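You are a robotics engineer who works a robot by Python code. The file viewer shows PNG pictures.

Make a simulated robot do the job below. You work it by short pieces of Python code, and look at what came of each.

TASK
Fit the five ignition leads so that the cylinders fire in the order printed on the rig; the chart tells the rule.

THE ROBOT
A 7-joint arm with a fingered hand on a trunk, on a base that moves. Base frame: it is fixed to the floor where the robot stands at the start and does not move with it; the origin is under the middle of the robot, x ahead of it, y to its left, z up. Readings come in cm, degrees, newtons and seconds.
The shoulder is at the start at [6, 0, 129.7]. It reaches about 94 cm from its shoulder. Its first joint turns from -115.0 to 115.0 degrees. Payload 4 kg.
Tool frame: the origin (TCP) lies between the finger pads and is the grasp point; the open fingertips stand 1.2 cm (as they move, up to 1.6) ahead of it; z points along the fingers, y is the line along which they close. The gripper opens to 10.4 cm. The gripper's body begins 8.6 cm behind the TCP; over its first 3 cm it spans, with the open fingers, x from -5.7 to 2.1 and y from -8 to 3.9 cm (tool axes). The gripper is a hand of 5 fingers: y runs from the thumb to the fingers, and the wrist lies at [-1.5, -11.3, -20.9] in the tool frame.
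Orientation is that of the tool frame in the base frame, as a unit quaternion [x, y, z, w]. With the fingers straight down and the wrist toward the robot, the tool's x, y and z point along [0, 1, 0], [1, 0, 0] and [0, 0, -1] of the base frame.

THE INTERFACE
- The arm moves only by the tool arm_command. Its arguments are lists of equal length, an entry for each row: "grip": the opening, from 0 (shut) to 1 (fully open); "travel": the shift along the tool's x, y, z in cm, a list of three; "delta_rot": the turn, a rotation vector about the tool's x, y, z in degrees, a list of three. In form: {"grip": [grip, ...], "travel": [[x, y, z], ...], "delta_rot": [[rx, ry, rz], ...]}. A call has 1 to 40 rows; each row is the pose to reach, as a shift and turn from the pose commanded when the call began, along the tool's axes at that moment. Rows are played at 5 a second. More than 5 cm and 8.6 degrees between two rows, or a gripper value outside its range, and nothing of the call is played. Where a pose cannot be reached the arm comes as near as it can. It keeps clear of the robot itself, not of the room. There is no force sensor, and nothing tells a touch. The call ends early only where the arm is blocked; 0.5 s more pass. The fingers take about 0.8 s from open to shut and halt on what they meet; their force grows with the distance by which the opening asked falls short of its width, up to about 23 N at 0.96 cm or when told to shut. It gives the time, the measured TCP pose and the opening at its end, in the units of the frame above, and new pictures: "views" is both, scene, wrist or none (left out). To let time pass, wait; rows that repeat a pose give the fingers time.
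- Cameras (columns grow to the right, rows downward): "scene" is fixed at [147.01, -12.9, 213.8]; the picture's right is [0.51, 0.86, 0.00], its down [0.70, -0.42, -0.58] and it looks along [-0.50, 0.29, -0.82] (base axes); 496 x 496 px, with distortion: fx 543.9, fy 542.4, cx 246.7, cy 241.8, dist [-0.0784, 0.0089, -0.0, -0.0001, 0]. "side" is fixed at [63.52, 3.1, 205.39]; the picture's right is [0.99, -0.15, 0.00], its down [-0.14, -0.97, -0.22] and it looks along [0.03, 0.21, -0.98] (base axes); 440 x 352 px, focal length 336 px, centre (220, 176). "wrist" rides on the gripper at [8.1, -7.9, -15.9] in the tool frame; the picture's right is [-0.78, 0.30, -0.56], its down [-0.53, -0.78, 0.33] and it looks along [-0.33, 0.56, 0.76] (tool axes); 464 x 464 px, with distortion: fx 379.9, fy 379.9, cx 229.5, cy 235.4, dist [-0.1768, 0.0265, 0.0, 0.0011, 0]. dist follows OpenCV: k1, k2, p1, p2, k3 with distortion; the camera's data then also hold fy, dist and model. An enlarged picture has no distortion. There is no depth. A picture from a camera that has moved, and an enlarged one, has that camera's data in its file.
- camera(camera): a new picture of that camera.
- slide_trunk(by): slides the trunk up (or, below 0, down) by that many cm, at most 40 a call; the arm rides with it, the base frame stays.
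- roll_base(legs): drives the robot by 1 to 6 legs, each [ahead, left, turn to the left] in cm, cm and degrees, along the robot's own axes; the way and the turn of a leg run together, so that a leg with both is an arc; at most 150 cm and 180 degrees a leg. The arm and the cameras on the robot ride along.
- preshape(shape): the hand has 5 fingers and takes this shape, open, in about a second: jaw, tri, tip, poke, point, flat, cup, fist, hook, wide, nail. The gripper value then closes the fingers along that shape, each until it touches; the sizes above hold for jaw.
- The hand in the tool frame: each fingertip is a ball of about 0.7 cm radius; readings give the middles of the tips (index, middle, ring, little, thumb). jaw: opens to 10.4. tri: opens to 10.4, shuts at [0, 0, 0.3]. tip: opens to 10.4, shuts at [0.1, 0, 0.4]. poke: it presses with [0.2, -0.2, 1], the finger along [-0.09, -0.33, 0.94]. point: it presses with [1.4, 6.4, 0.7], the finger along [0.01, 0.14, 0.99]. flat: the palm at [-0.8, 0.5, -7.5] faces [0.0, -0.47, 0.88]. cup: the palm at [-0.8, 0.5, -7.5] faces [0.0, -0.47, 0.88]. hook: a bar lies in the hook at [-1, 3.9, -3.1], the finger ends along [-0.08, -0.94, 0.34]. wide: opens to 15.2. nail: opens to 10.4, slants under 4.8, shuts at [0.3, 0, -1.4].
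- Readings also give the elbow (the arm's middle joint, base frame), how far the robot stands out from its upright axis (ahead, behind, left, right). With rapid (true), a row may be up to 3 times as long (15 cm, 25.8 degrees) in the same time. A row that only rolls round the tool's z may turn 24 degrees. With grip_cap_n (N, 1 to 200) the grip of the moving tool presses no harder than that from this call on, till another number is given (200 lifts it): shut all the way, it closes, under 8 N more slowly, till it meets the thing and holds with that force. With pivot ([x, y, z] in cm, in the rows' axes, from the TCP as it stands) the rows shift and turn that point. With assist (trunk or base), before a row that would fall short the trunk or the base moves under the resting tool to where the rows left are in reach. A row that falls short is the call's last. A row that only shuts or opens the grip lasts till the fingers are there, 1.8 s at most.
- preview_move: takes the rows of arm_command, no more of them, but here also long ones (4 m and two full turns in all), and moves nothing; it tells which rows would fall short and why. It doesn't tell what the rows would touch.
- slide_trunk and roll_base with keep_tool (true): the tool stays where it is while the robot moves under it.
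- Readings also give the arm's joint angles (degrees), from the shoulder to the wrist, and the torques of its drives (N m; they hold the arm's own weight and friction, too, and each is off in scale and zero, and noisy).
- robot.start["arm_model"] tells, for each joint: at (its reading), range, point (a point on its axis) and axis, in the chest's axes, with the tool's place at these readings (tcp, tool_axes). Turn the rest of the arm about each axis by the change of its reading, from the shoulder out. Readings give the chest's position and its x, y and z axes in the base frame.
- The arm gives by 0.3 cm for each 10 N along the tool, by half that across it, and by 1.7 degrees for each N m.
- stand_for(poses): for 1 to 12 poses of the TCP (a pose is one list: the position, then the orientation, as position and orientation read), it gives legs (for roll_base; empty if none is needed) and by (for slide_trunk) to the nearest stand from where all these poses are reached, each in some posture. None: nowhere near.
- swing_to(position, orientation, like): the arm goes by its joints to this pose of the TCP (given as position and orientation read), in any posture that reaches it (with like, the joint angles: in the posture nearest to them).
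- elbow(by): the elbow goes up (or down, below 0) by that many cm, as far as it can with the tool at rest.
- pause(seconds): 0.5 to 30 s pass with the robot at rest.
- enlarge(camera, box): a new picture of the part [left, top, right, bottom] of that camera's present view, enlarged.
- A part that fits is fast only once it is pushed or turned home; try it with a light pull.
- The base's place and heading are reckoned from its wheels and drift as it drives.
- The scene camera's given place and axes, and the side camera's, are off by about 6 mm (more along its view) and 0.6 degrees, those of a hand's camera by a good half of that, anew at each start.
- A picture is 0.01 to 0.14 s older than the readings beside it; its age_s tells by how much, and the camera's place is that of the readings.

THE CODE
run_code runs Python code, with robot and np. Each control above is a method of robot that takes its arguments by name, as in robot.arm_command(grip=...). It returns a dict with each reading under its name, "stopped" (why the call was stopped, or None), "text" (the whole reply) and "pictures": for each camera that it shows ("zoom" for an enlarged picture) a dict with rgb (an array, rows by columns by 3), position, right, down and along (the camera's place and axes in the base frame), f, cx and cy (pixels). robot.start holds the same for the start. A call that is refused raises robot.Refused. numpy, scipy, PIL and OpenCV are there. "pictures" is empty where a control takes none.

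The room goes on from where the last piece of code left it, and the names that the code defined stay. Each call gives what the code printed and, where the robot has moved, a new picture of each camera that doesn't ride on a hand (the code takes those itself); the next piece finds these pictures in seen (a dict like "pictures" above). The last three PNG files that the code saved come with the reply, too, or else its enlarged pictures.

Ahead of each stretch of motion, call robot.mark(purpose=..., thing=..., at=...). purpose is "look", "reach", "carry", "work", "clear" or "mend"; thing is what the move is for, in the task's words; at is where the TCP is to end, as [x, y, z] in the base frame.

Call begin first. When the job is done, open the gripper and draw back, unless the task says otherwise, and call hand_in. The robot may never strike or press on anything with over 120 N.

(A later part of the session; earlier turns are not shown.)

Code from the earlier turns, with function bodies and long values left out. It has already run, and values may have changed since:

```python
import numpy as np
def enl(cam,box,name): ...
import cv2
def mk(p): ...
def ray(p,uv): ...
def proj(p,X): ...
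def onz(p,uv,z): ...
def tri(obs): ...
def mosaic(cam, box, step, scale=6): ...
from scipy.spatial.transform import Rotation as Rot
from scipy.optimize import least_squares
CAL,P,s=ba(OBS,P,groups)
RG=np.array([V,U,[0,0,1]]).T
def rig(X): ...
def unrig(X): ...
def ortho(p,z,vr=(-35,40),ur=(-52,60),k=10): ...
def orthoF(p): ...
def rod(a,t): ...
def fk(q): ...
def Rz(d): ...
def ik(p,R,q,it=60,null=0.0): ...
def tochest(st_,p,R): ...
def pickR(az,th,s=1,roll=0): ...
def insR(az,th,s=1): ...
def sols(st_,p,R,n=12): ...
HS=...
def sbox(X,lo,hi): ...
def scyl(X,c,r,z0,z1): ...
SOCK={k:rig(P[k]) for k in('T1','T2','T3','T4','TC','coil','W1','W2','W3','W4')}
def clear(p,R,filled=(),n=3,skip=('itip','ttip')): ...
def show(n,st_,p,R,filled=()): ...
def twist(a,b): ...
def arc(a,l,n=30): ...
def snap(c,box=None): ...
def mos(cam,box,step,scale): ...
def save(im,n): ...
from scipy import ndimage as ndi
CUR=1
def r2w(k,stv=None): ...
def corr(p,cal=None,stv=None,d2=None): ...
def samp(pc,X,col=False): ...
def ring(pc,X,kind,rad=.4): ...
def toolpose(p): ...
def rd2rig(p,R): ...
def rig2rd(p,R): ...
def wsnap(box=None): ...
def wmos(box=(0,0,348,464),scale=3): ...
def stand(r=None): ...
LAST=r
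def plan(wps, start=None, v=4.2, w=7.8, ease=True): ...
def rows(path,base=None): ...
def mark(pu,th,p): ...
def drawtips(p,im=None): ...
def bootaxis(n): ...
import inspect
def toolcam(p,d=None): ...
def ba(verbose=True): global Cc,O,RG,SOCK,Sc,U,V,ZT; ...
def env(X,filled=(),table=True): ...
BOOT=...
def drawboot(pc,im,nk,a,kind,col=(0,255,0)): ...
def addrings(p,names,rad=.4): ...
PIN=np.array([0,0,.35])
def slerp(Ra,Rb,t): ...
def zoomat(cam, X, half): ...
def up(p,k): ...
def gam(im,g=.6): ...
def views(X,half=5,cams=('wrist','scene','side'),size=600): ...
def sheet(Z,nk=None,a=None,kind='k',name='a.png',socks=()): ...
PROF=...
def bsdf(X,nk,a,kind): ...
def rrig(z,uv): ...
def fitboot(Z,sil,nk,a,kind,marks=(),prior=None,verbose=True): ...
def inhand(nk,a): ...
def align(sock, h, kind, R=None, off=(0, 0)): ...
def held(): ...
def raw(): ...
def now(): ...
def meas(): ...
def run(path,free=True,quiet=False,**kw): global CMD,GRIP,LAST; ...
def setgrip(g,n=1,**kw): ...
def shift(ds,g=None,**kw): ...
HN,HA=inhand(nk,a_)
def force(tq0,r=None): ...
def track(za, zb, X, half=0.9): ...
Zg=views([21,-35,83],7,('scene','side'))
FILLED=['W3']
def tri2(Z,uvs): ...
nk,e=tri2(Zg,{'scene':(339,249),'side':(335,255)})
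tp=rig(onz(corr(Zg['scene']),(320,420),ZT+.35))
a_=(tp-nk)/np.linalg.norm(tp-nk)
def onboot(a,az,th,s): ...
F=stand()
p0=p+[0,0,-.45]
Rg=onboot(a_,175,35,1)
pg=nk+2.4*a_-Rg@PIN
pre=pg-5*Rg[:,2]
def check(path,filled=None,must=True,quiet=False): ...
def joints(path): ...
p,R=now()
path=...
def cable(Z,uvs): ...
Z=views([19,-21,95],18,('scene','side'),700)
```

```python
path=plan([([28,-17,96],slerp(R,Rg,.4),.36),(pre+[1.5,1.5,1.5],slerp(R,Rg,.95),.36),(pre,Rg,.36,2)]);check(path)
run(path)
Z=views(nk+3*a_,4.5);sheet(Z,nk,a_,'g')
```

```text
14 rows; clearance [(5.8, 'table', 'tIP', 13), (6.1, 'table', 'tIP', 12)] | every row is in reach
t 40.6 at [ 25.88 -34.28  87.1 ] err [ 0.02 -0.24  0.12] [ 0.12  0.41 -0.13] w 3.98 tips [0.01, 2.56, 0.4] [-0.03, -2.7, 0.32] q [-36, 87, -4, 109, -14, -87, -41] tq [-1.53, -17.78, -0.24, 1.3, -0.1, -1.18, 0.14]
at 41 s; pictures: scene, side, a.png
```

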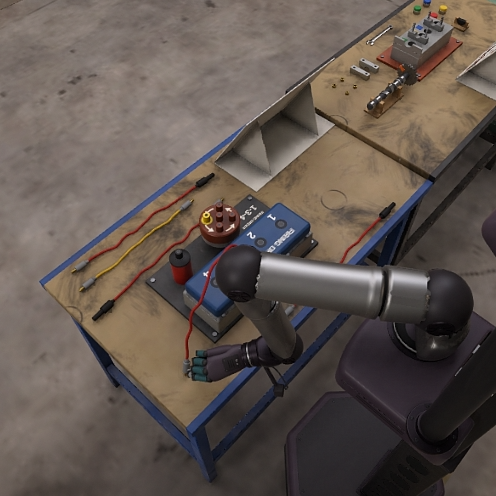

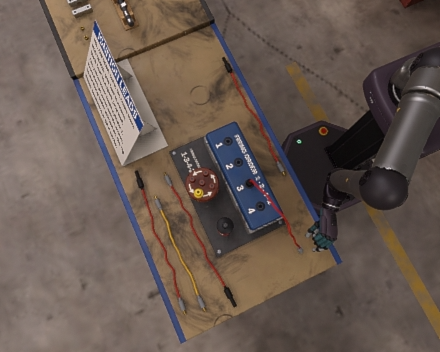

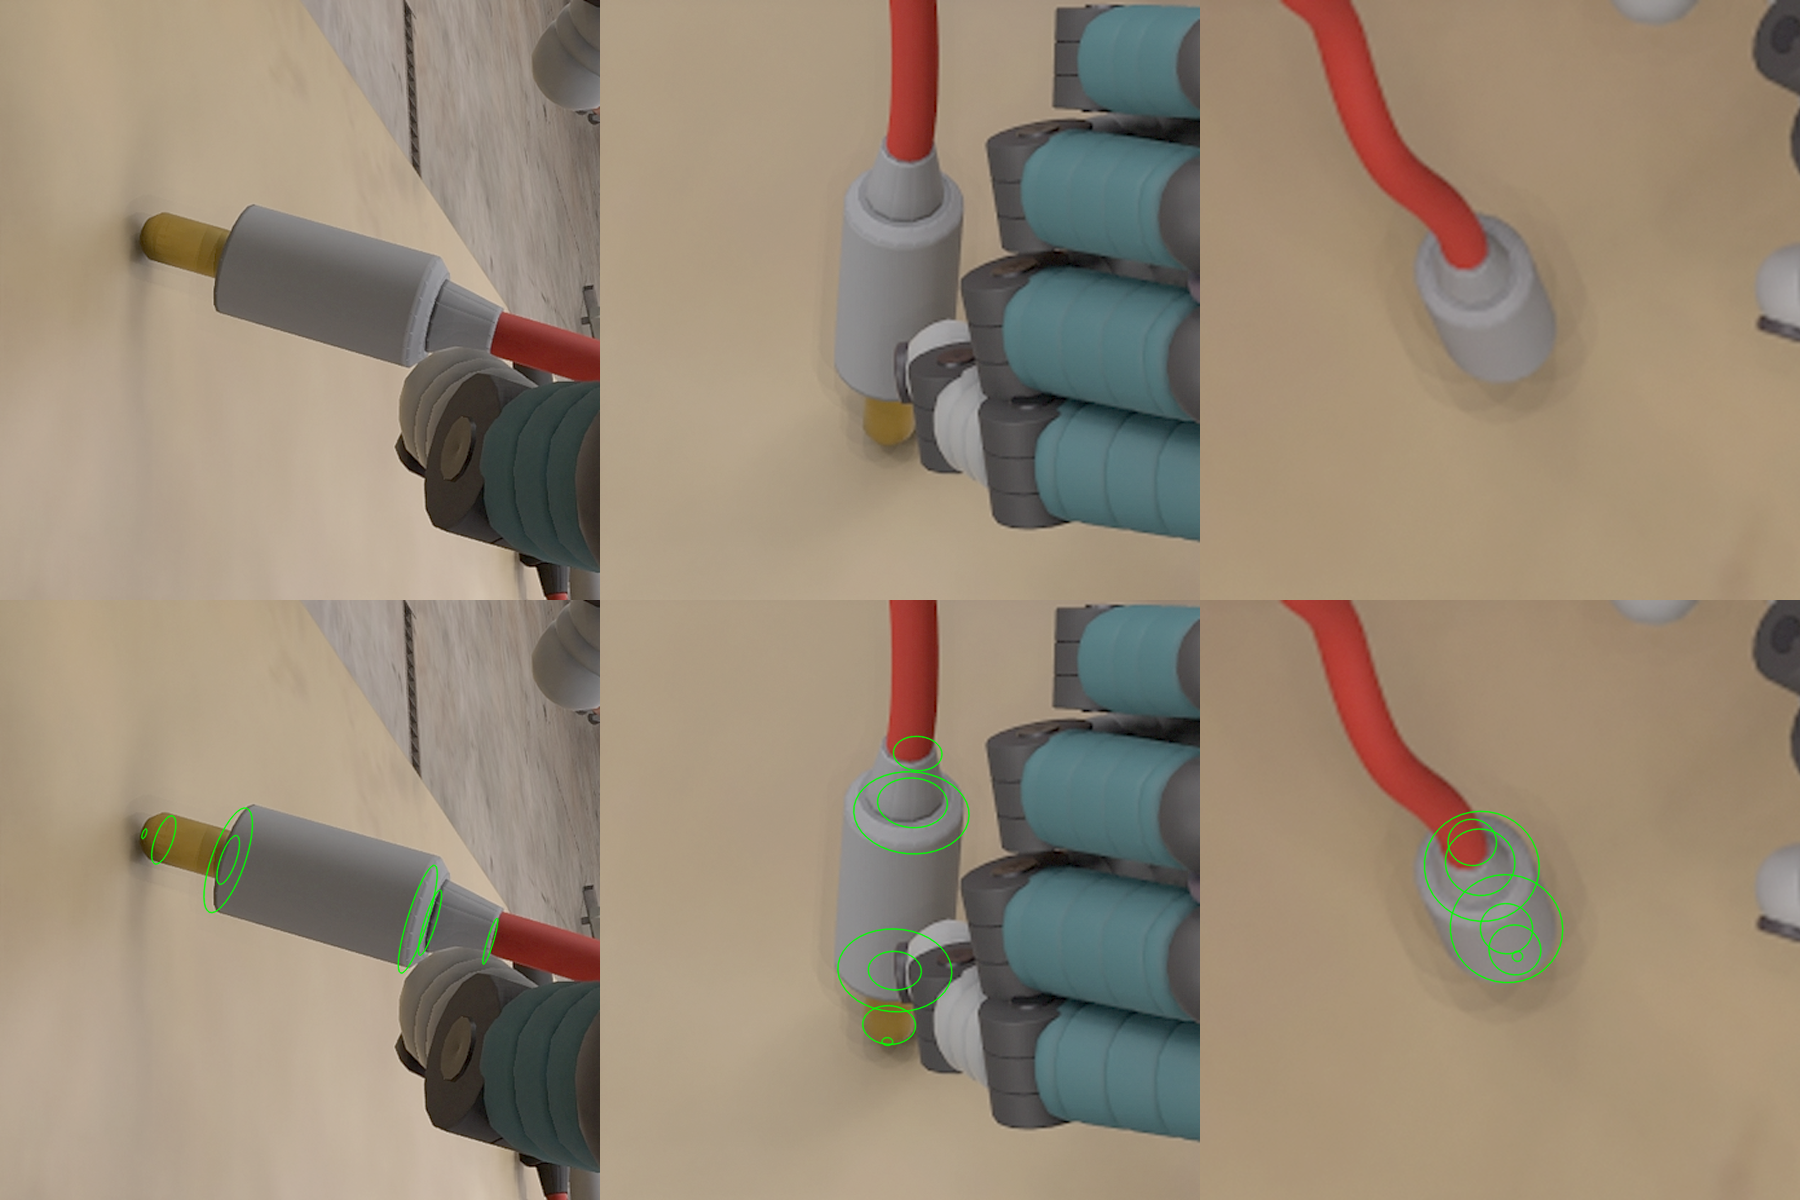

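```python
PROF['g']=np.array([(0,0),(0,.39),(.95,.56),(.95,.72),(1.13,.9),(4.35,.9),(4.35,.4),(5.6,.4),(5.8,.34),(5.95,.18),(6.0,0)])
BOOT['g']=[(0,.39),(1.13,.9),(4.35,.9),(5.6,.4)];BOOT['k']=[(0,.38),(1.2,1.1),(4.45,1.1),(7.55,.69)]
def handmask(z):
    pc=corr(z);p,R=rd2rig(*raw());m=np.zeros(z['rgb'].shape[:2],np.uint8);H={k:np.array(v,float) for k,v in HS.items()}
    ti,tt=np.array(LAST['fingertips'][0]),np.array(LAST['fingertips'][4]);di=ti[1]-2.2;dt=tt[1]+2.3
    H['itip'][:3]=ti;H['ttip'][:3]=tt;H['iDIP'][1]+=.8*di;H['iPIP'][1]+=.5*di;H['tIP'][1]+=.8*dt-.3;H['tP'][1]+=.5*dt
    ch=[['itip','iDIP','iPIP','iP','iM'],['ttip','tIP','tP','tM','tB','p4'],['mD','mP','mM'],['rD','rP','rM'],['lD','lP','lM','p1','p3','f1','f2','wr'],['p2','p4']]
    if z['cam']!='wrist':ch+=[['f2','br','cam']]
    out=[]
    for c in ch:
        for a,b in zip(c,c[1:]):
            for t in np.linspace(0,1,6):
                h=H[a]*(1-t)+H[b]*t;X=unrig(p+R@h[:3]);d=(X-pc['position'])@pc['along']
                if d>3:out.append((proj(pc,X)[0],(h[3]+.12)*pc['f']/d,d))
    return out
def edges(z,nk,a,kind,rng_):
    pc=corr(z);e1=np.cross(a,[.3,.5,.81]);e1/=np.linalg.norm(e1);e2=np.cross(a,e1);t=np.linspace(0,2*np.pi,48)[:,None];m=np.zeros(z['rgb'].shape[:2],np.uint8)
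    circ=[proj(pc,unrig(nk+a*s+r_*(e1*np.cos(t)+e2*np.sin(t)))) for s,r_ in PROF[kind]]
    for c1,c2 in zip(circ,circ[1:]):cv2.fillConvexPoly(m,cv2.convexHull((np.vstack([c1,c2])*16).astype(np.int32)),255,8,4)
    cs=cv2.findContours(m,cv2.RETR_EXTERNAL,cv2.CHAIN_APPROX_NONE)[0]
    if not cs:return []
    c=max(cs,key=len)[:,0].astype(float);d0=(unrig(nk+3*a)-pc['position'])@pc['along'];k=pc['f']/d0;hm=handmask(z)
    im=cv2.GaussianBlur(gam(z['rgb']).astype(np.float32),(0,0),1.2);out=[];nuv=proj(pc,unrig(nk-.3*a))[0]
    for i in range(0,len(c),max(4,int(.2*k))):
        tg=c[(i+4)%len(c)]-c[i-4];n=np.array([tg[1],-tg[0]])/(np.linalg.norm(tg)+1e-9)
        if np.linalg.norm(c[i]-nuv)<.7*k or any(d<d0+.5 and np.linalg.norm(c[i]-uv)<r_ for uv,r_,d in hm):continue
        ts=np.arange(-rng_*k,rng_*k,.5);q=c[i]+ts[:,None]*n
        if q.min()<2 or q.max()>m.shape[0]-3:continue
        v=np.stack([ndi.map_coordinates(im[...,j],[q[:,1],q[:,0]],order=1) for j in range(3)],1);g=np.linalg.norm(np.gradient(v,axis=0),axis=1)*2
        j=(g*np.exp(-.5*(ts/(rng_*k*1.2))**2)).argmax()
        if g[j]>1.8 and 0<j<len(ts)-1 and not (v[j,0]>1.6*v[j,1]):out.append(tuple(q[j]))
    return out
def autofit(Z,nk,a,kind,prior=None,ranges=(.3,.15,.08),name='a.png',socks=()):
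    for rg in ranges:
        sil={c:edges(z,nk,a,kind,rg) for c,z in Z.items()};nk,a=fitboot(Z,sil,nk,a,kind,prior=prior,verbose=False)
    rs={c:[bsdf(x[0]+(((nk+3*a-x[0])@x[1])+np.arange(-6,6,.04))[:,None]*x[1],nk,a,kind).min() for x in [rrig(Z[c],uv) for uv in sil[c]]] for c in sil}
    print({c:(len(v),round(float(np.median(np.abs(v)))*10,2)) for c,v in rs.items() if v},'neck',nk.round(2),'tip',(nk+PROF[kind][-1,0]*a).round(2),'axis',a.round(3))
    ims=[]
    for c,z in Z.items():
        im=drawboot(corr(z),gam(z['rgb']).copy(),unrig(nk),RG@a,kind)
        for uv in sil[c]:cv2.circle(im,(int(round(uv[0])),int(round(uv[1]))),2,(255,0,255),-1)
        for k in socks:
            t=np.linspace(0,6.3,40);rr=.78 if k[0]=='W' else .48
            cv2.polylines(im,[(proj(corr(z),P[k]+rr*np.c_[np.cos(t),np.sin(t),0*t])*16).astype(np.int32)],True,(255,255,0),1,cv2.LINE_AA,4)
        ims.append(im)
    save(np.hstack(ims),name);return nk,a
nk,a_=autofit(Z,nk,a_,'g')
```

```text
{'wrist': (58, 0.12), 'scene': (35, 0.14), 'side': (17, 0.47)} neck [ 21.58 -34.25  85.57] tip [ 22.74 -36.46  80.11] axis [ 0.195 -0.369 -0.909]
at 41 s; pictures: a.png
```

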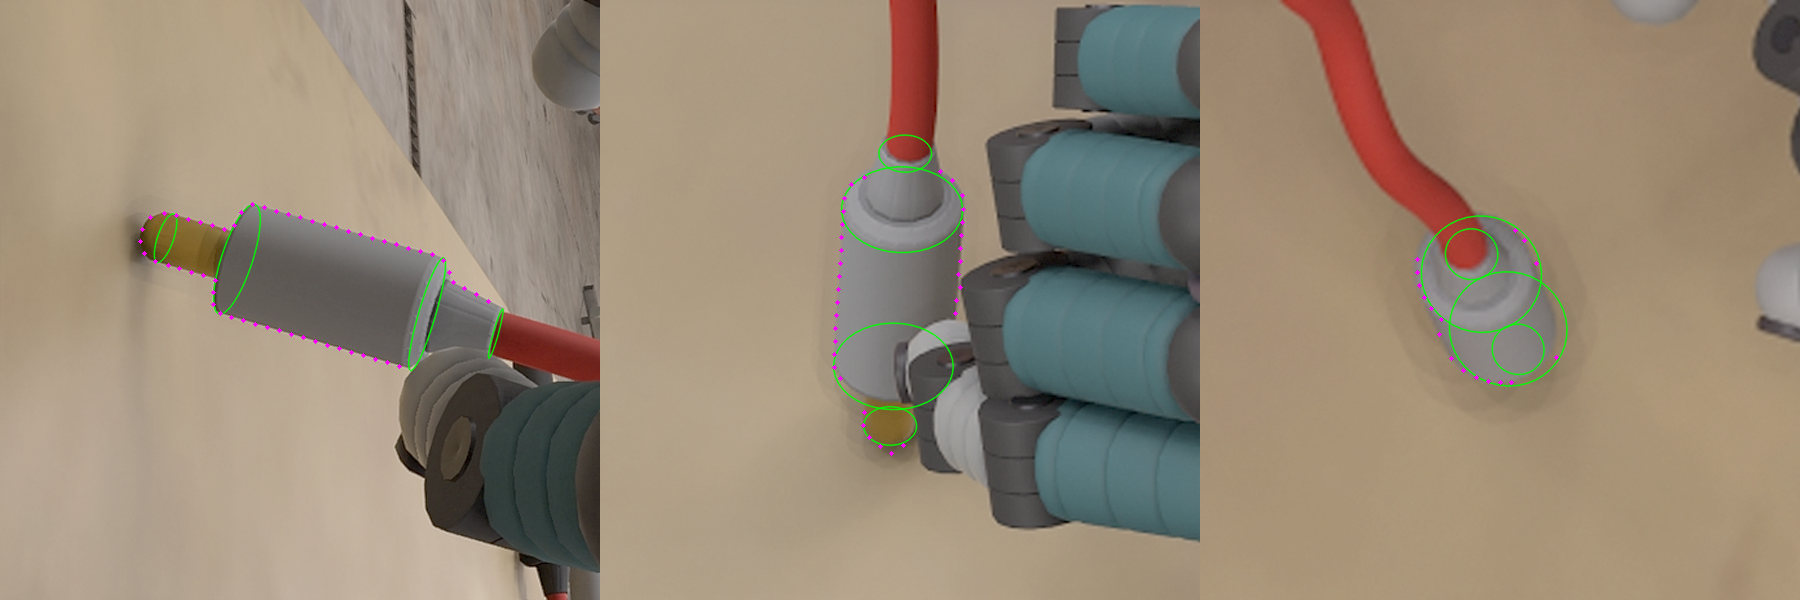

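```python
def fitboot(Z,sil,nk,a,kind,marks=(),prior=None,verbose=True):
    global WSH
    rs=[rrig(Z[c],uv) for c in sil for uv in sil[c]];isw=np.array([c=='wrist' for c in sil for uv in sil[c]])[:,None,None];Cn=np.array([x[0] for x in rs]);Vn=np.array([x[1] for x in rs])
    e1=np.cross(a,[.3,.5,.81]);e1/=np.linalg.norm(e1);e2=np.cross(a,e1);mid=nk+2.7*a
    T=((mid-Cn)*Vn).sum(1)[:,None]+np.arange(-5.5,5.5,.05);X=Cn[:,None]+T[...,None]*Vn[:,None]
    def un(x):
        b=a+x[3]*e1+x[4]*e2;b/=np.linalg.norm(b);return mid+x[:3]-2.7*b,b
    def f(x):
        n,b=un(x);r=[bsdf(X+isw*x[5:],n,b,kind).min(1)/.04,x/[1,1,1,.5,.5,.06,.06,.06]]
        if prior:r.append(prior(n,b,x[5:]))
        return np.concatenate(r)
    s=least_squares(f,np.zeros(8),loss='cauchy',x_scale=[1,1,1,.3,.3,1,1,1],max_nfev=30);n,b=un(s.x);WSH=s.x[5:]
    return n,b
def autofit(Z,nk,a,kind,held_=False,ranges=(.3,.15,.08),name='a.png',socks=()):
    global WSH,HN,HA
    WSH=np.zeros(3);prior=None;Z=dict(Z);zw=Z.get('wrist')
    if held_:
        pw,Rw_=rd2rig(*toolpose(zw));tm=pw+Rw_@(np.array(LAST['fingertips'][0])+LAST['fingertips'][4])/2
        prior=lambda n,b,sh:np.r_[np.cross(tm+sh-n,b)/.1,b@Rw_[:,1]/.03]
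    def shifted():
        q=dict(zw);q['position']=np.array(zw['position'])+r2w(CUR)[0].T@RG@WSH;return q
    for rg in ranges:
        Z2=dict(Z)
        if zw:Z2['wrist']=shifted()
        sil={c:edges(z,nk,a,kind,rg) for c,z in Z2.items()};nk,a=fitboot(Z,sil,nk,a,kind,prior=prior,verbose=False)
    if zw:Z['wrist']=shifted()
    rs={c:[bsdf(x[0]+(((nk+3*a-x[0])@x[1])+np.arange(-6,6,.04))[:,None]*x[1],nk,a,kind).min() for x in [rrig(Z[c],uv) for uv in sil[c]]] for c in sil}
    tip=nk+PROF[kind][-1,0]*a
    print({c:(len(v),round(float(np.median(np.abs(v)))*10,2)) for c,v in rs.items() if v},'neck',nk.round(2),'tip',tip.round(2),'axis',a.round(3),'wshift',WSH.round(2))
    for k in socks:print('tip -',k,(tip-SOCK[k]).round(2))
    if held_:
        s=(tm+WSH-nk)@a;print('pinch s',s.round(2),'off',(Rw_.T@(nk+s*a-tm-WSH)).round(2),'axis in tool',(Rw_.T@a).round(3))
        p,R=now();HN,HA=R.T@(nk-p),R.T@a
    ims=[]
    for c,z in Z.items():
        im=drawboot(corr(z),gam(z['rgb']).copy(),unrig(nk),RG@a,kind)
        for uv in sil[c]:cv2.circle(im,(int(round(uv[0])),int(round(uv[1]))),2,(255,0,255),-1)
        for k in socks:
            t=np.linspace(0,6.3,40);rr=.78 if k[0]=='W' else .48
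            cv2.polylines(im,[(proj(corr(z),P[k]+rr*np.c_[np.cos(t),np.sin(t),0*t])*16).astype(np.int32)],True,(255,255,0),1,cv2.LINE_AA,4)
        ims.append(im)
    save(np.hstack(ims),name);return nk,a
nk,a_=autofit(Z,nk,a_,'g')
Rg=onboot(a_,175,35,1);pg=nk+2.35*a_-Rg@PIN
path=plan([(pg-1.5*Rg[:,2],Rg,.33,2),(pg,Rg,.3,1)]);check(path);run(path+[(pg,Rg,0)],free=False)
Z=views(nk+3*a_,4.5);nk,a_=autofit(Z,nk,a_,'g',True)
```

```text
{'wrist': (57, 0.1), 'scene': (36, 0.05), 'side': (30, 0.09)} neck [ 21.54 -34.16  85.5 ] tip [ 22.62 -36.37  80.02] axis [ 0.181 -0.368 -0.912] wshift [-0.    0.15 -0.02]
6 rows; clearance [(2.6, 'table', 'tIP', 5), (2.7, 'table', 'tIP', 4)] | every row is in reach
t 43.7 at [ 22.15 -35.12  83.69] err [-0.05 -0.15  0.09] [-0.19  0.3   0.03] w 1.1 tips [0.06, 1.04, 0.31] [-0.29, -1.41, 0.3] q [-35, 90, -5, 99, -16, -80, -39] tq [-1.77, -18.62, -0.91, 0.65, -0.07, -1.12, 0.13]
{'wrist': (43, 0.08), 'side': (8, 0.19)} neck [ 21.5  -34.37  85.74] tip [ 22.59 -35.87  80.04] axis [ 0.181 -0.25  -0.951] wshift [-0.01  0.05 -0.  ]
pinch s 2.38 off [ 0.02  0.   -0.02] axis in tool [ 0.808 -0.127  0.576]
at 44 s; pictures: scene, side, a.png
```

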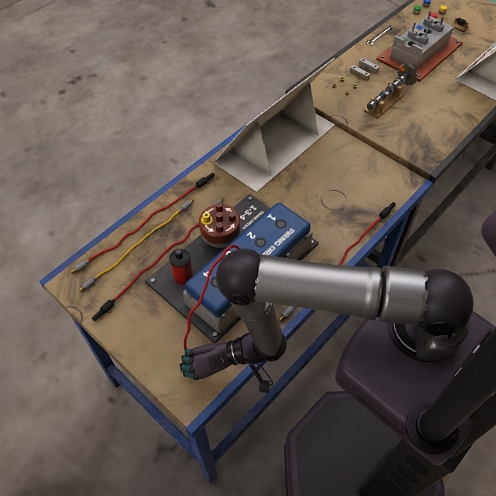

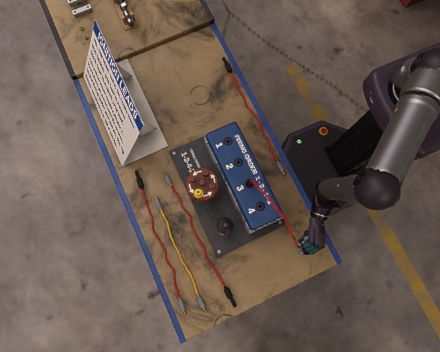

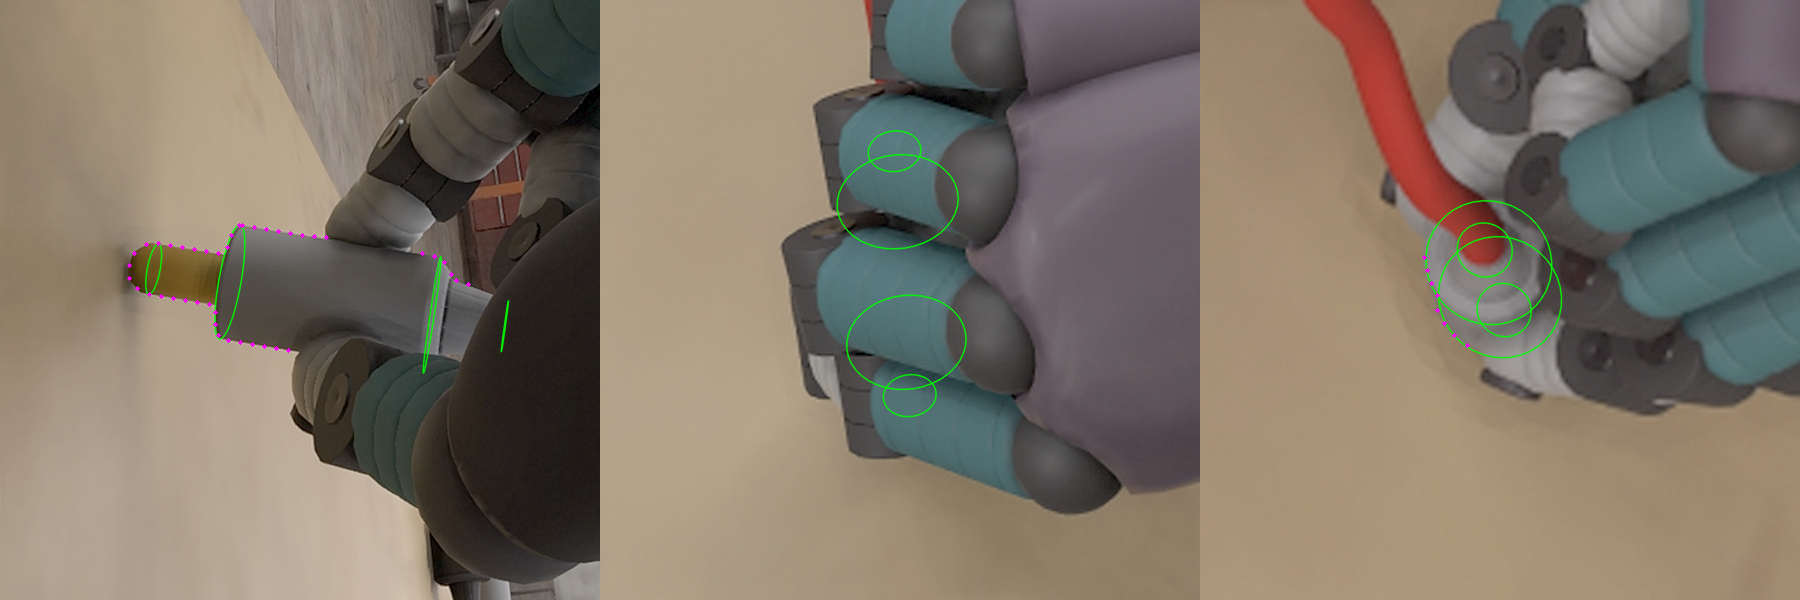

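```python
src=inspect.getsource(autofit) if False else None
def autofit(Z,nk,a,kind,held_=False,ranges=(.3,.15,.08),name='a.png',socks=()):
    global WSH,HN,HA
    WSH=np.zeros(3);prior=None;Z=dict(Z);zw=Z.get('wrist')
    if held_:
        pw,Rw_=rd2rig(*toolpose(zw));ti,tt=np.array(LAST['fingertips'][0]),np.array(LAST['fingertips'][4]);tm=pw+Rw_@(ti+tt)/2;tl=Rw_@(ti-tt)/np.linalg.norm(ti-tt)
        prior=lambda n,b,sh:np.r_[np.cross(tm+sh-n,b)/.1,b@tl/.06]
    def shifted():
        q=dict(zw);q['position']=np.array(zw['position'])+r2w(CUR)[0].T@RG@WSH;return q
    for rg in ranges:
        Z2=dict(Z)
        if zw:Z2['wrist']=shifted()
        sil={c:edges(z,nk,a,kind,rg) for c,z in Z2.items()};nk,a=fitboot(Z,sil,nk,a,kind,prior=prior,verbose=False)
    if zw:Z['wrist']=shifted()
    rs={c:[bsdf(x[0]+(((nk+3*a-x[0])@x[1])+np.arange(-6,6,.04))[:,None]*x[1],nk,a,kind).min() for x in [rrig(Z[c],uv) for uv in sil[c]]] for c in sil}
    tip=nk+PROF[kind][-1,0]*a
    print({c:(len(v),round(float(np.median(np.abs(v)))*10,2)) for c,v in rs.items() if v},'neck',nk.round(2),'tip',tip.round(2),'axis',a.round(3),'wshift',WSH.round(2))
    for k in socks:print('tip -',k,(tip-SOCK[k]).round(2))
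    if held_:
        s=(tm+WSH-nk)@a;print('pinch s',s.round(2),'off',(Rw_.T@(nk+s*a-tm-WSH)).round(2),'axis in tool',(Rw_.T@a).round(3))
        p,R=now();HN,HA=R.T@(nk-p),R.T@a
    ims=[]
    for c,z in Z.items():
        im=drawboot(corr(z),gam(z['rgb']).copy(),unrig(nk),RG@a,kind)
        for uv in sil[c]:cv2.circle(im,(int(round(uv[0])),int(round(uv[1]))),2,(255,0,255),-1)
        for k in socks:
            t=np.linspace(0,6.3,40);rr=.78 if k[0]=='W' else .48
            cv2.polylines(im,[(proj(corr(z),P[k]+rr*np.c_[np.cos(t),np.sin(t),0*t])*16).astype(np.int32)],True,(255,255,0),1,cv2.LINE_AA,4)
        ims.append(im)
    save(np.hstack(ims),name);return nk,a
p,R=now();p1,R1=align('T3',2.0,'g',insR(95,35,1))
path=plan([(p+[0,-.3,4],R,0,2.5),([17,-35,96],insR(150,52,1),0),([7,-24,101.5],insR(112,70,1),0),([2.8,-9,101.5],insR(97,55,1),0),(p1+[0,-.5,.8],slerp(insR(97,55,1),R1,.9),0),(p1,R1,0,1.5)]);check(path)
mark('carry','grey boot of lead 3 to the tower after the yellow one',align('T3',-1.65,'g',R1)[0])
run(path)
W5=wmos();save(drawtips(W5),'b.png')
sheet(views([8,-8,98],20,('scene','side'),700),name='c.png')
```

```text
20 rows; clearance [(3.8, 'table', 'tIP', 0), (5.6, 'W3', 'tM', 19)] | every row is in reach
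t 48.6 at [ 2.44 -2.99 99.23] err [-0.13 -0.16  0.03] [0.16 0.11 0.26] w 1.11 tips [0.06, 1.04, 0.31] [-0.09, -1.43, 0.2] q [-59, 103, -73, 86, 51, 9, -7] tq [-1.52, -18.05, -8.85, 2.61, -0.18, -0.56, 0.18]
at 49 s; pictures: scene, side, b.png, c.png
```

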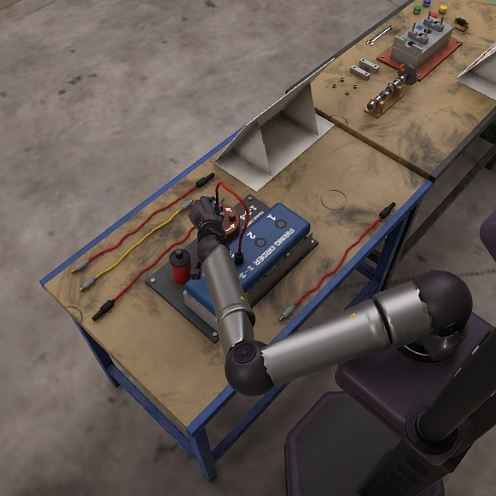

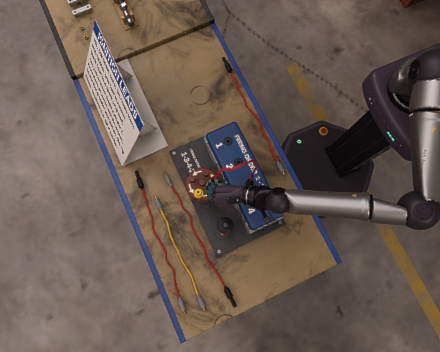

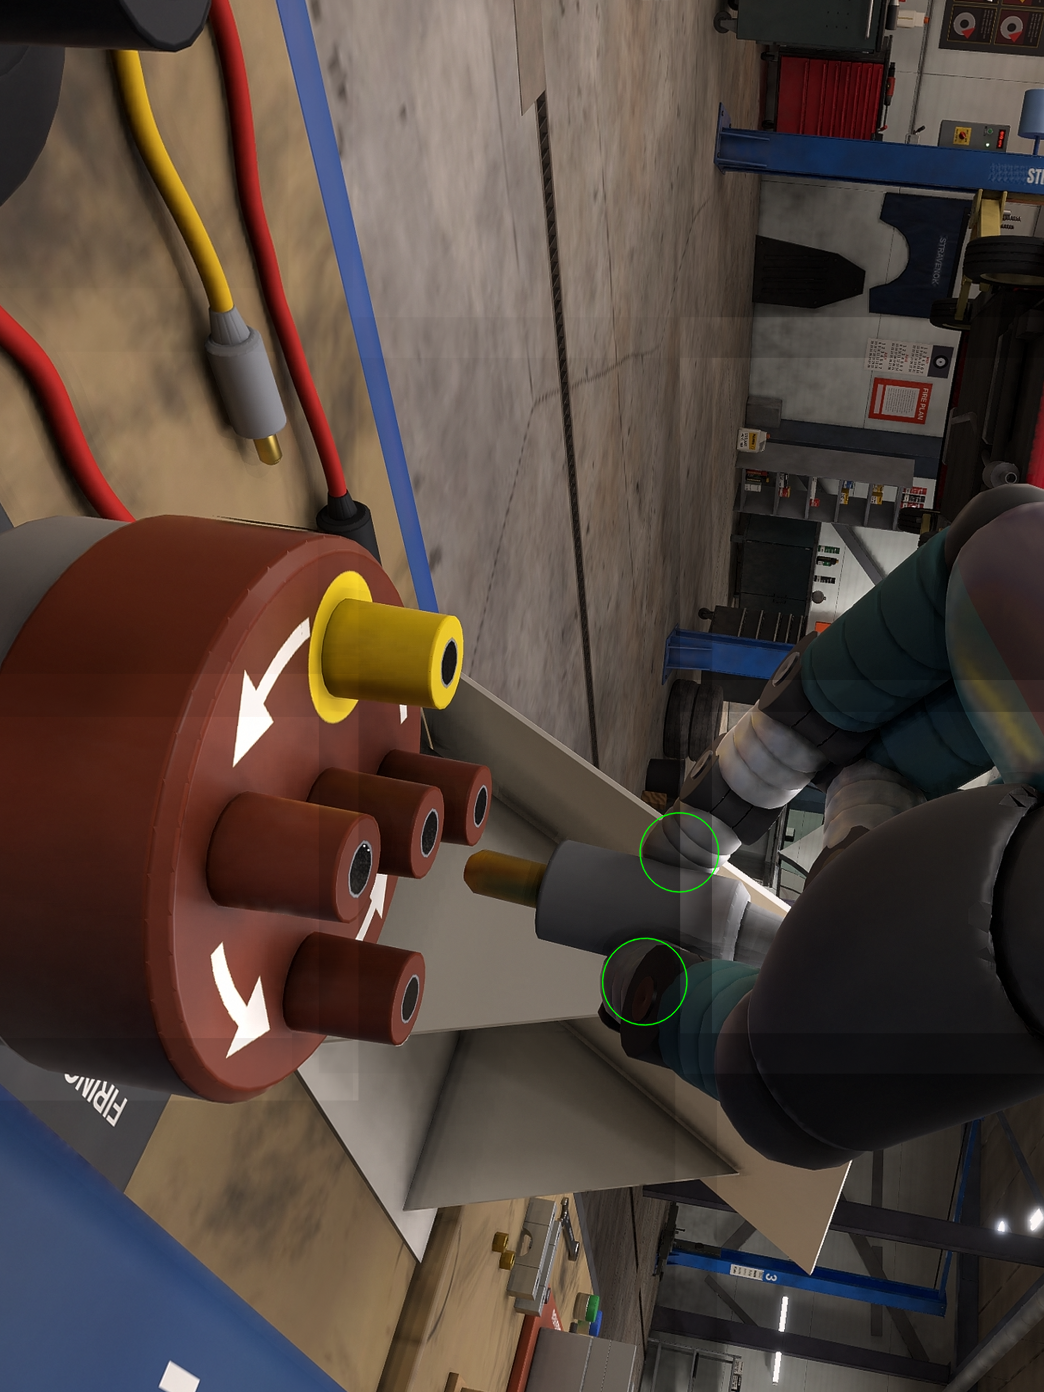

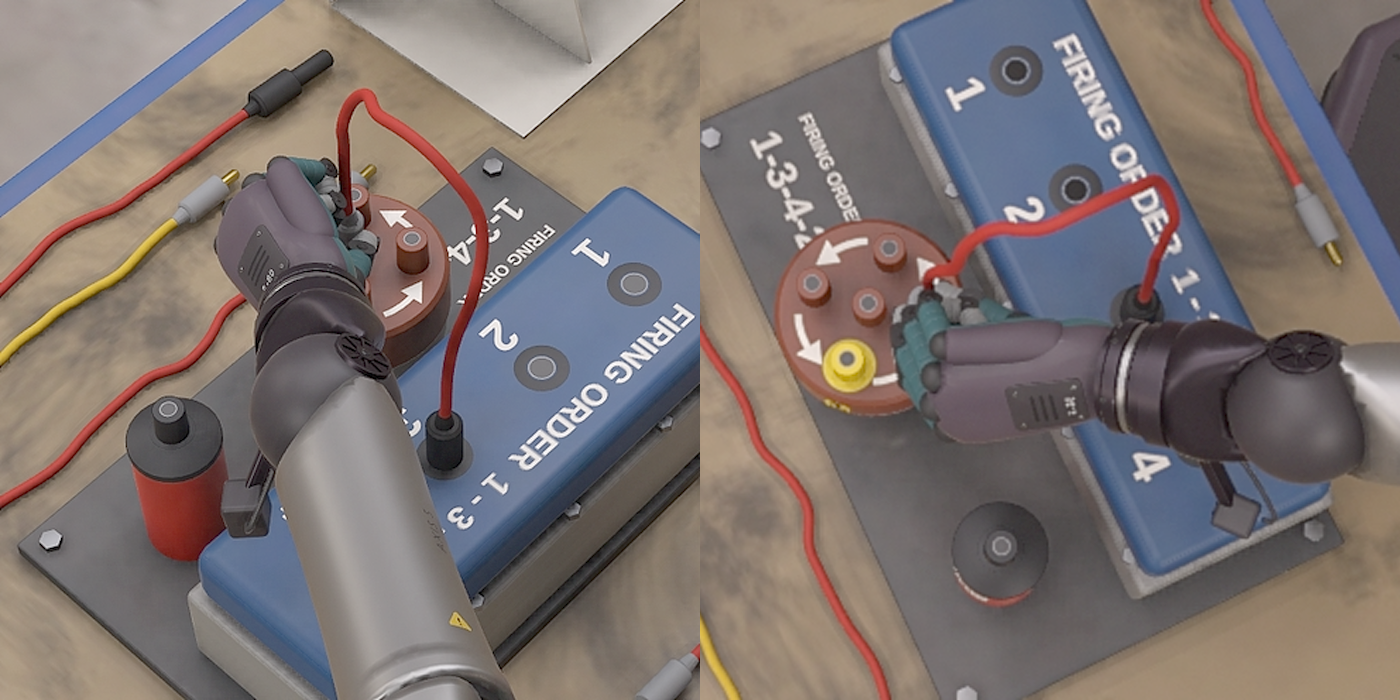

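```python
def wtool(z):
    _,Rc,c,_=mk(corr(z));_,Rt,ct,_=mk(toolcam(z));R=Rc.T@Rt;return rig(c-R@ct),RG.T@R
def localize(w,names,rad=.3,minq=.6,extra=()):
    # this picture's own pose error from the socket rings
    ob=list(extra);w['d2']=np.zeros(6)
    for k in names:
        uv,q=ring(corr(w),P[k],k[0],rad)
        if uv is not None:
            print(k,np.round(uv-proj(corr(w),P[k])[0],1),round(q,2),end='; ')
            if q>minq:ob.append((k,uv))
    def f(x):
        w['d2']=x;return np.r_[((proj(corr(w),[P[k] for k,_ in ob])-[uv for _,uv in ob])/.8).ravel(),x/[.08,.08,.08,.08,.08,.08]]
    s=least_squares(f,np.zeros(6),loss='soft_l1');w['d2']=s.x
    print('\nd2',s.x.round(2),'res',(f(s.x)[:-6]*.8).round(1),'sd',np.sqrt(np.diag(np.linalg.inv(s.jac.T@s.jac)))[:3].round(3),'tool - cmd',(wtool(w)[0]-now()[0]).round(2))
    w['ob']=ob;return s.x
def autofit(Z,nk,a,kind,held_=False,ranges=(.3,.15,.08),name='a.png',socks=(),d2=None):
    global WSH,HN,HA,WSG
    WSH=np.zeros(3);prior=None;Z=dict(Z);zw=Z.get('wrist');WSG=.06
    if d2 is not None:zw['d2']=d2;WSG=.025
    if held_:
        pw,Rw_=wtool(zw);ti,tt=np.array(LAST['fingertips'][0]),np.array(LAST['fingertips'][4]);tm=pw+Rw_@(ti+tt)/2;tl=Rw_@(ti-tt)/np.linalg.norm(ti-tt)
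        prior=lambda n,b,sh:np.r_[np.cross(tm+sh-n,b)/.05,b@tl/.05,sh/WSG]
    def shifted():
        q=dict(zw);q['position']=np.array(zw['position'])+r2w(CUR)[0].T@RG@WSH;return q
    for rg in ranges:
        Z2=dict(Z)
        if zw:Z2['wrist']=shifted()
        sil={c:edges(z,nk,a,kind,rg) for c,z in Z2.items()};nk,a=fitboot(Z,sil,nk,a,kind,prior=prior,verbose=False)
    if zw:Z['wrist']=shifted()
    rs={c:[bsdf(x[0]+(((nk+3*a-x[0])@x[1])+np.arange(-6,6,.04))[:,None]*x[1],nk,a,kind).min() for x in [rrig(Z[c],uv) for uv in sil[c]]] for c in sil}
    tip=nk+PROF[kind][-1,0]*a
    print({c:(len(v),round(float(np.median(np.abs(v)))*10,2)) for c,v in rs.items() if v},'neck',nk.round(2),'tip',tip.round(2),'axis',a.round(3),'wshift',WSH.round(2))
    for k in socks:print('tip -',k,(tip-SOCK[k]).round(2))
    if held_:
        s=(tm+WSH-nk)@a;print('pinch s',s.round(2),'off',(Rw_.T@(nk+s*a-tm-WSH)).round(2),'axis in tool',(Rw_.T@a).round(3),'tipline',(a@tl).round(3))
        p,R=now();HN,HA=R.T@(nk-p),R.T@a
    ims=[]
    for c,z in Z.items():
        im=drawboot(corr(z),gam(z['rgb']).copy(),unrig(nk),RG@a,kind)
        for uv in sil[c]:cv2.circle(im,(int(round(uv[0])),int(round(uv[1]))),2,(255,0,255),-1)
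        for k in socks:
            t=np.linspace(0,6.3,40);rr=.78 if k[0]=='W' else .48
            cv2.polylines(im,[(proj(corr(z),P[k]+rr*np.c_[np.cos(t),np.sin(t),0*t])*16).astype(np.int32)],True,(255,255,0),1,cv2.LINE_AA,4)
        ims.append(im)
    save(np.hstack(ims),name);return nk,a
d2=localize(W5,['T1','T2','T3','T4','TC'],.6)
nk,a_=held();Z=views(nk+4.5*a_,4.5);nk,a_=autofit(Z,nk,a_,'g',True,(.45,.2,.08),socks=['T3'],d2=d2)
```

```text
T1 [-1.6  3.2] 0.84; T2 [-1.6  2.5] 0.73; T3 [-1.7  5.2] 0.54; T4 [-1.6  4. ] 0.78; TC [-1.6  3.7] 0.81; 
d2 [ 0.02 -0.06  0.03 -0.01 -0.02 -0.01] res [ 0.   0.   0.2  0.5 -0.1 -0.3 -0.1 -0.2] sd [0.035 0.035 0.061] tool - cmd [-0.11 -0.05 -0.02]
{'wrist': (42, 0.11), 'scene': (6, 0.05), 'side': (1, 0.19)} neck [  2.75  -2.61 101.38] tip [ 2.3  -2.72 95.39] axis [-0.075 -0.018 -0.997] wshift [0. 0. 0.]
tip - T3 [-0.24 -0.18  1.87]
pinch s 2.36 off [-0.02  0.    0.03] axis in tool [ 0.819 -0.049  0.572] tipline 0.026
at 49 s; pictures: a.png
```

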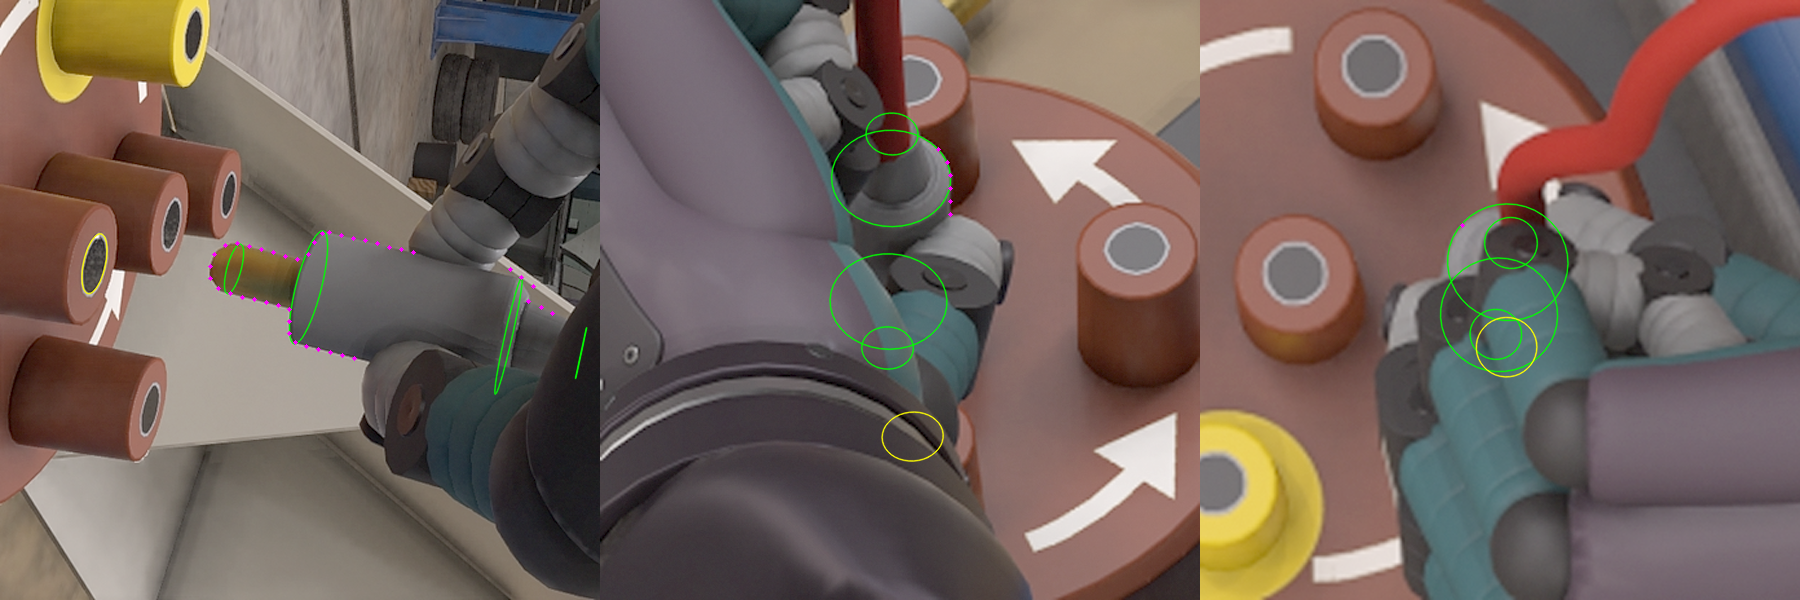

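```python
TQ0=np.array(LAST['joint torques'])
p1,R1=align('T3',.6,'g');p,R=now();print(clear(*align('T3',-2.2,'g'),FILLED))
mark('work','press the grey boot of lead 3 into its tower',p1-[0,0,2.25])
run([((p+p1)/2+(p1-p)*[.3,.3,0],slerp(R,R1,.75),0),(p1,R1,0),(p1-[0,0,.45],R1,0),(p1-[0,0,.9],R1,0),(p1-[0,0,1.35],R1,0)],free=False);print(force(TQ0))
w=wmos((60,180,300,400),4);d2=localize(w,['T1','T2','T4','TC'],.5)
nk,a_=held();Z=views(nk+4.5*a_,4.5);nk,a_=autofit(Z,nk,a_,'g',True,(.3,.15,.08),socks=['T3'],d2=d2)
```

```text
[(2.3, 'T1', 'iDIP'), (2.5, 'T3', 'iDIP'), (2.9, 'cover', 'cam')]
t 50.0 at [ 2.34 -2.98 96.86] err [-0.14 -0.21  0.27] [-0.02  0.05  0.23] w 1.11 tips [0.06, 1.04, 0.31] [-0.05, -1.39, 0.21] q [-57, 104, -73, 82, 49, 12, -8] tq [-0.7, -16.48, -6.86, 2.38, 0.0, -0.2, 0.25]
[ 1.1 -1.4  4.5]
T1 [ 5.5 -6.9] 0.84; T2 [ 5.5 -5.5] 0.67; T4 [ 5.9 -4.4] 0.78; TC [ 6.2 -5.1] 0.71; 
d2 [-0.09  0.08  0.08  0.04  0.03 -0.03] res [ 0.5  0.5 -0.1  0.5 -0.1 -0.4 -0.4 -0.4] sd [0.037 0.038 0.063] tool - cmd [-0.03 -0.12  0.14]
{'wrist': (37, 0.08), 'scene': (9, 0.04), 'side': (3, 0.06)} neck [ 2.6  -2.63 98.92] tip [ 2.48 -2.42 92.92] axis [-0.021  0.035 -0.999] wshift [ 0.01  0.01 -0.  ]
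tip - T3 [-0.06  0.12 -0.6 ]
pinch s 2.37 off [-0.07  0.02  0.1 ] axis in tool [ 0.796 -0.032  0.604] tipline 0.029
at 51 s; pictures: scene, side, a.png
```

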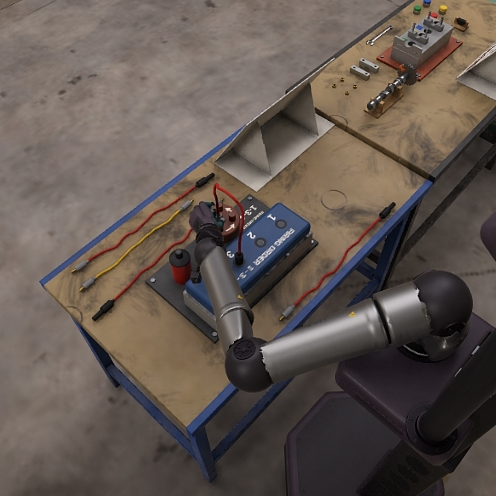

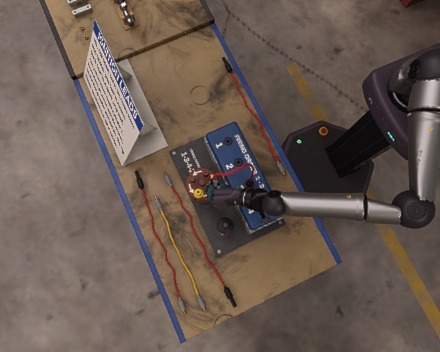

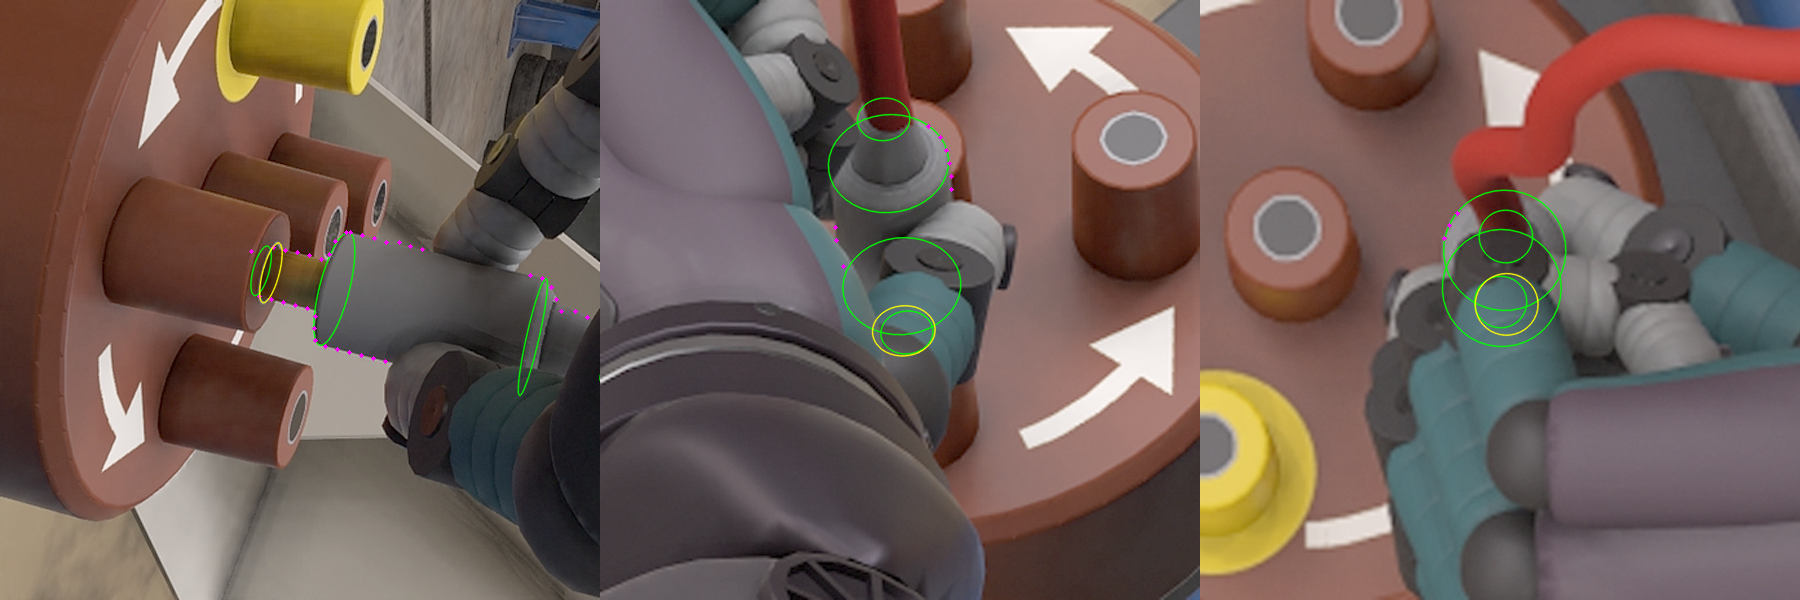

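```python
shift([[0,0,-.55],[0,0,-1.1],[0,0,-1.55],[0,0,-1.95]]);print(force(TQ0))
Z=views(SOCK['T3']+[0,0,1.5],4);sheet(Z)
```

```text
t 52.3 at [ 2.33 -3.08 95.37] err [-0.15 -0.31  0.73] [0.14 0.49 0.35] w 1.12 tips [0.04, 1.1, 0.38] [-0.41, -1.41, 0.23] q [-56, 105, -70, 80, 33, 10, 9] tq [-1.95, -12.35, 0.17, 0.75, 0.72, 0.54, 0.42]
[-2.5  0.7 15.9]
at 52 s; pictures: scene, side, a.png
```

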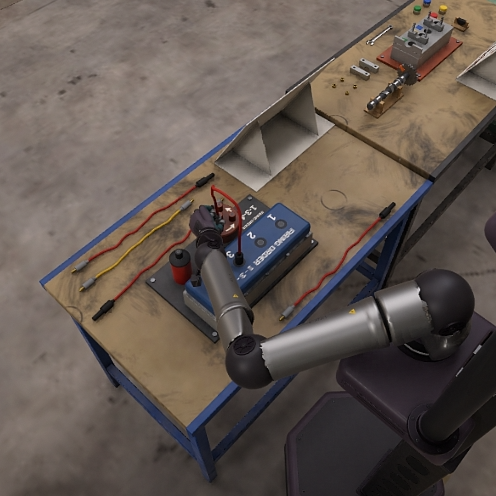

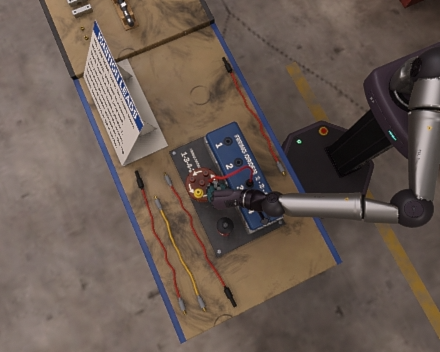

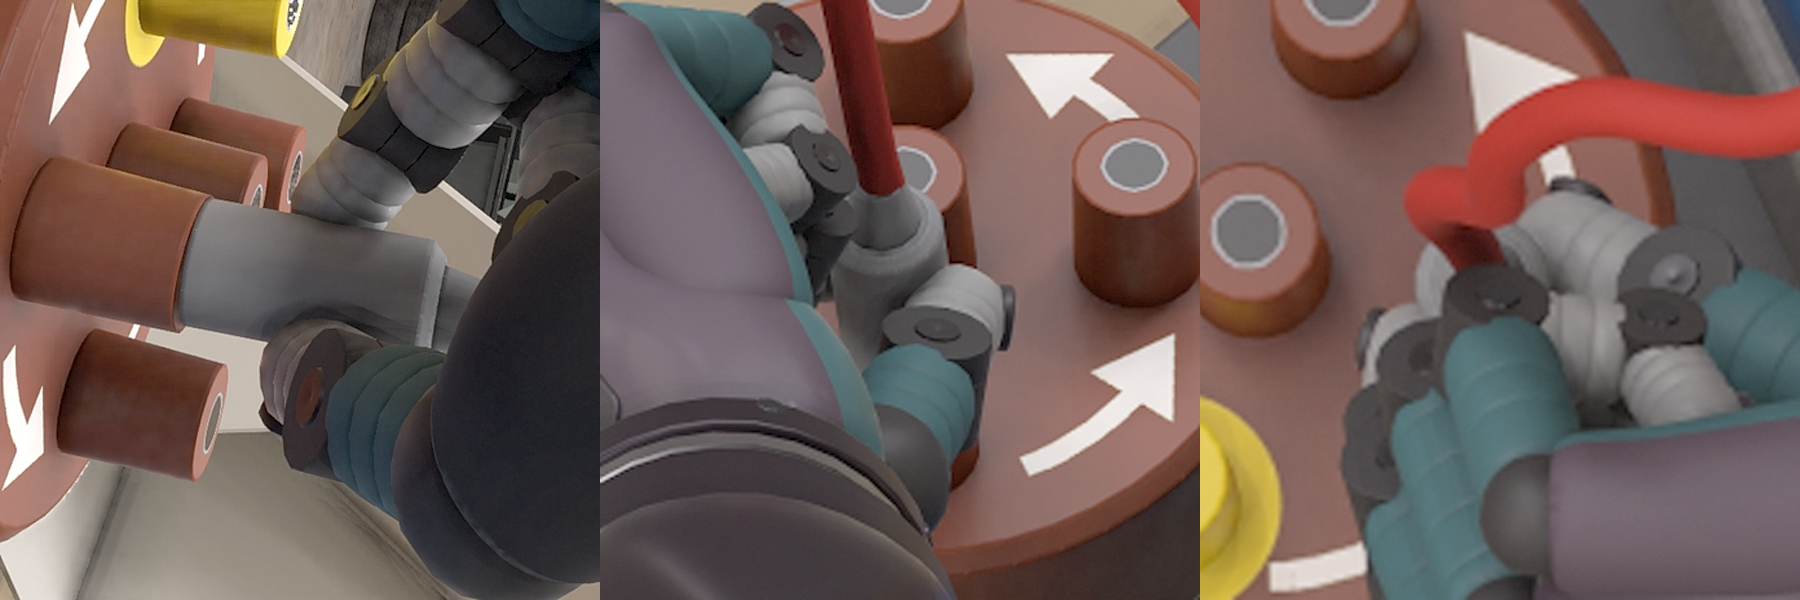

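```python
mark('work','light pull on the grey boot of lead 3',now()[0]+[0,0,1.4])
shift([[0,0,.8],[0,0,1.4]]);print(force(TQ0))
Z=views(SOCK['T3']+[0,0,1.5],4);sheet(Z)
sheet(views([12,-5,98],22,('scene','side'),700),name='c.png')
```

```text
t 53.3 at [ 2.29 -2.88 95.75] err [-0.19 -0.11 -0.29] [-0.19 -0.02  0.28] w 1.14 tips [0.04, 1.1, 0.38] [-0.09, -1.34, 0.21] q [-56, 103, -69, 81, 32, 10, 8] tq [-0.77, -20.1, -12.04, 4.24, -0.66, -0.34, -0.14]
[-2.4 -0.9 -7.7]
at 53 s; pictures: scene, side, a.png, c.png
```

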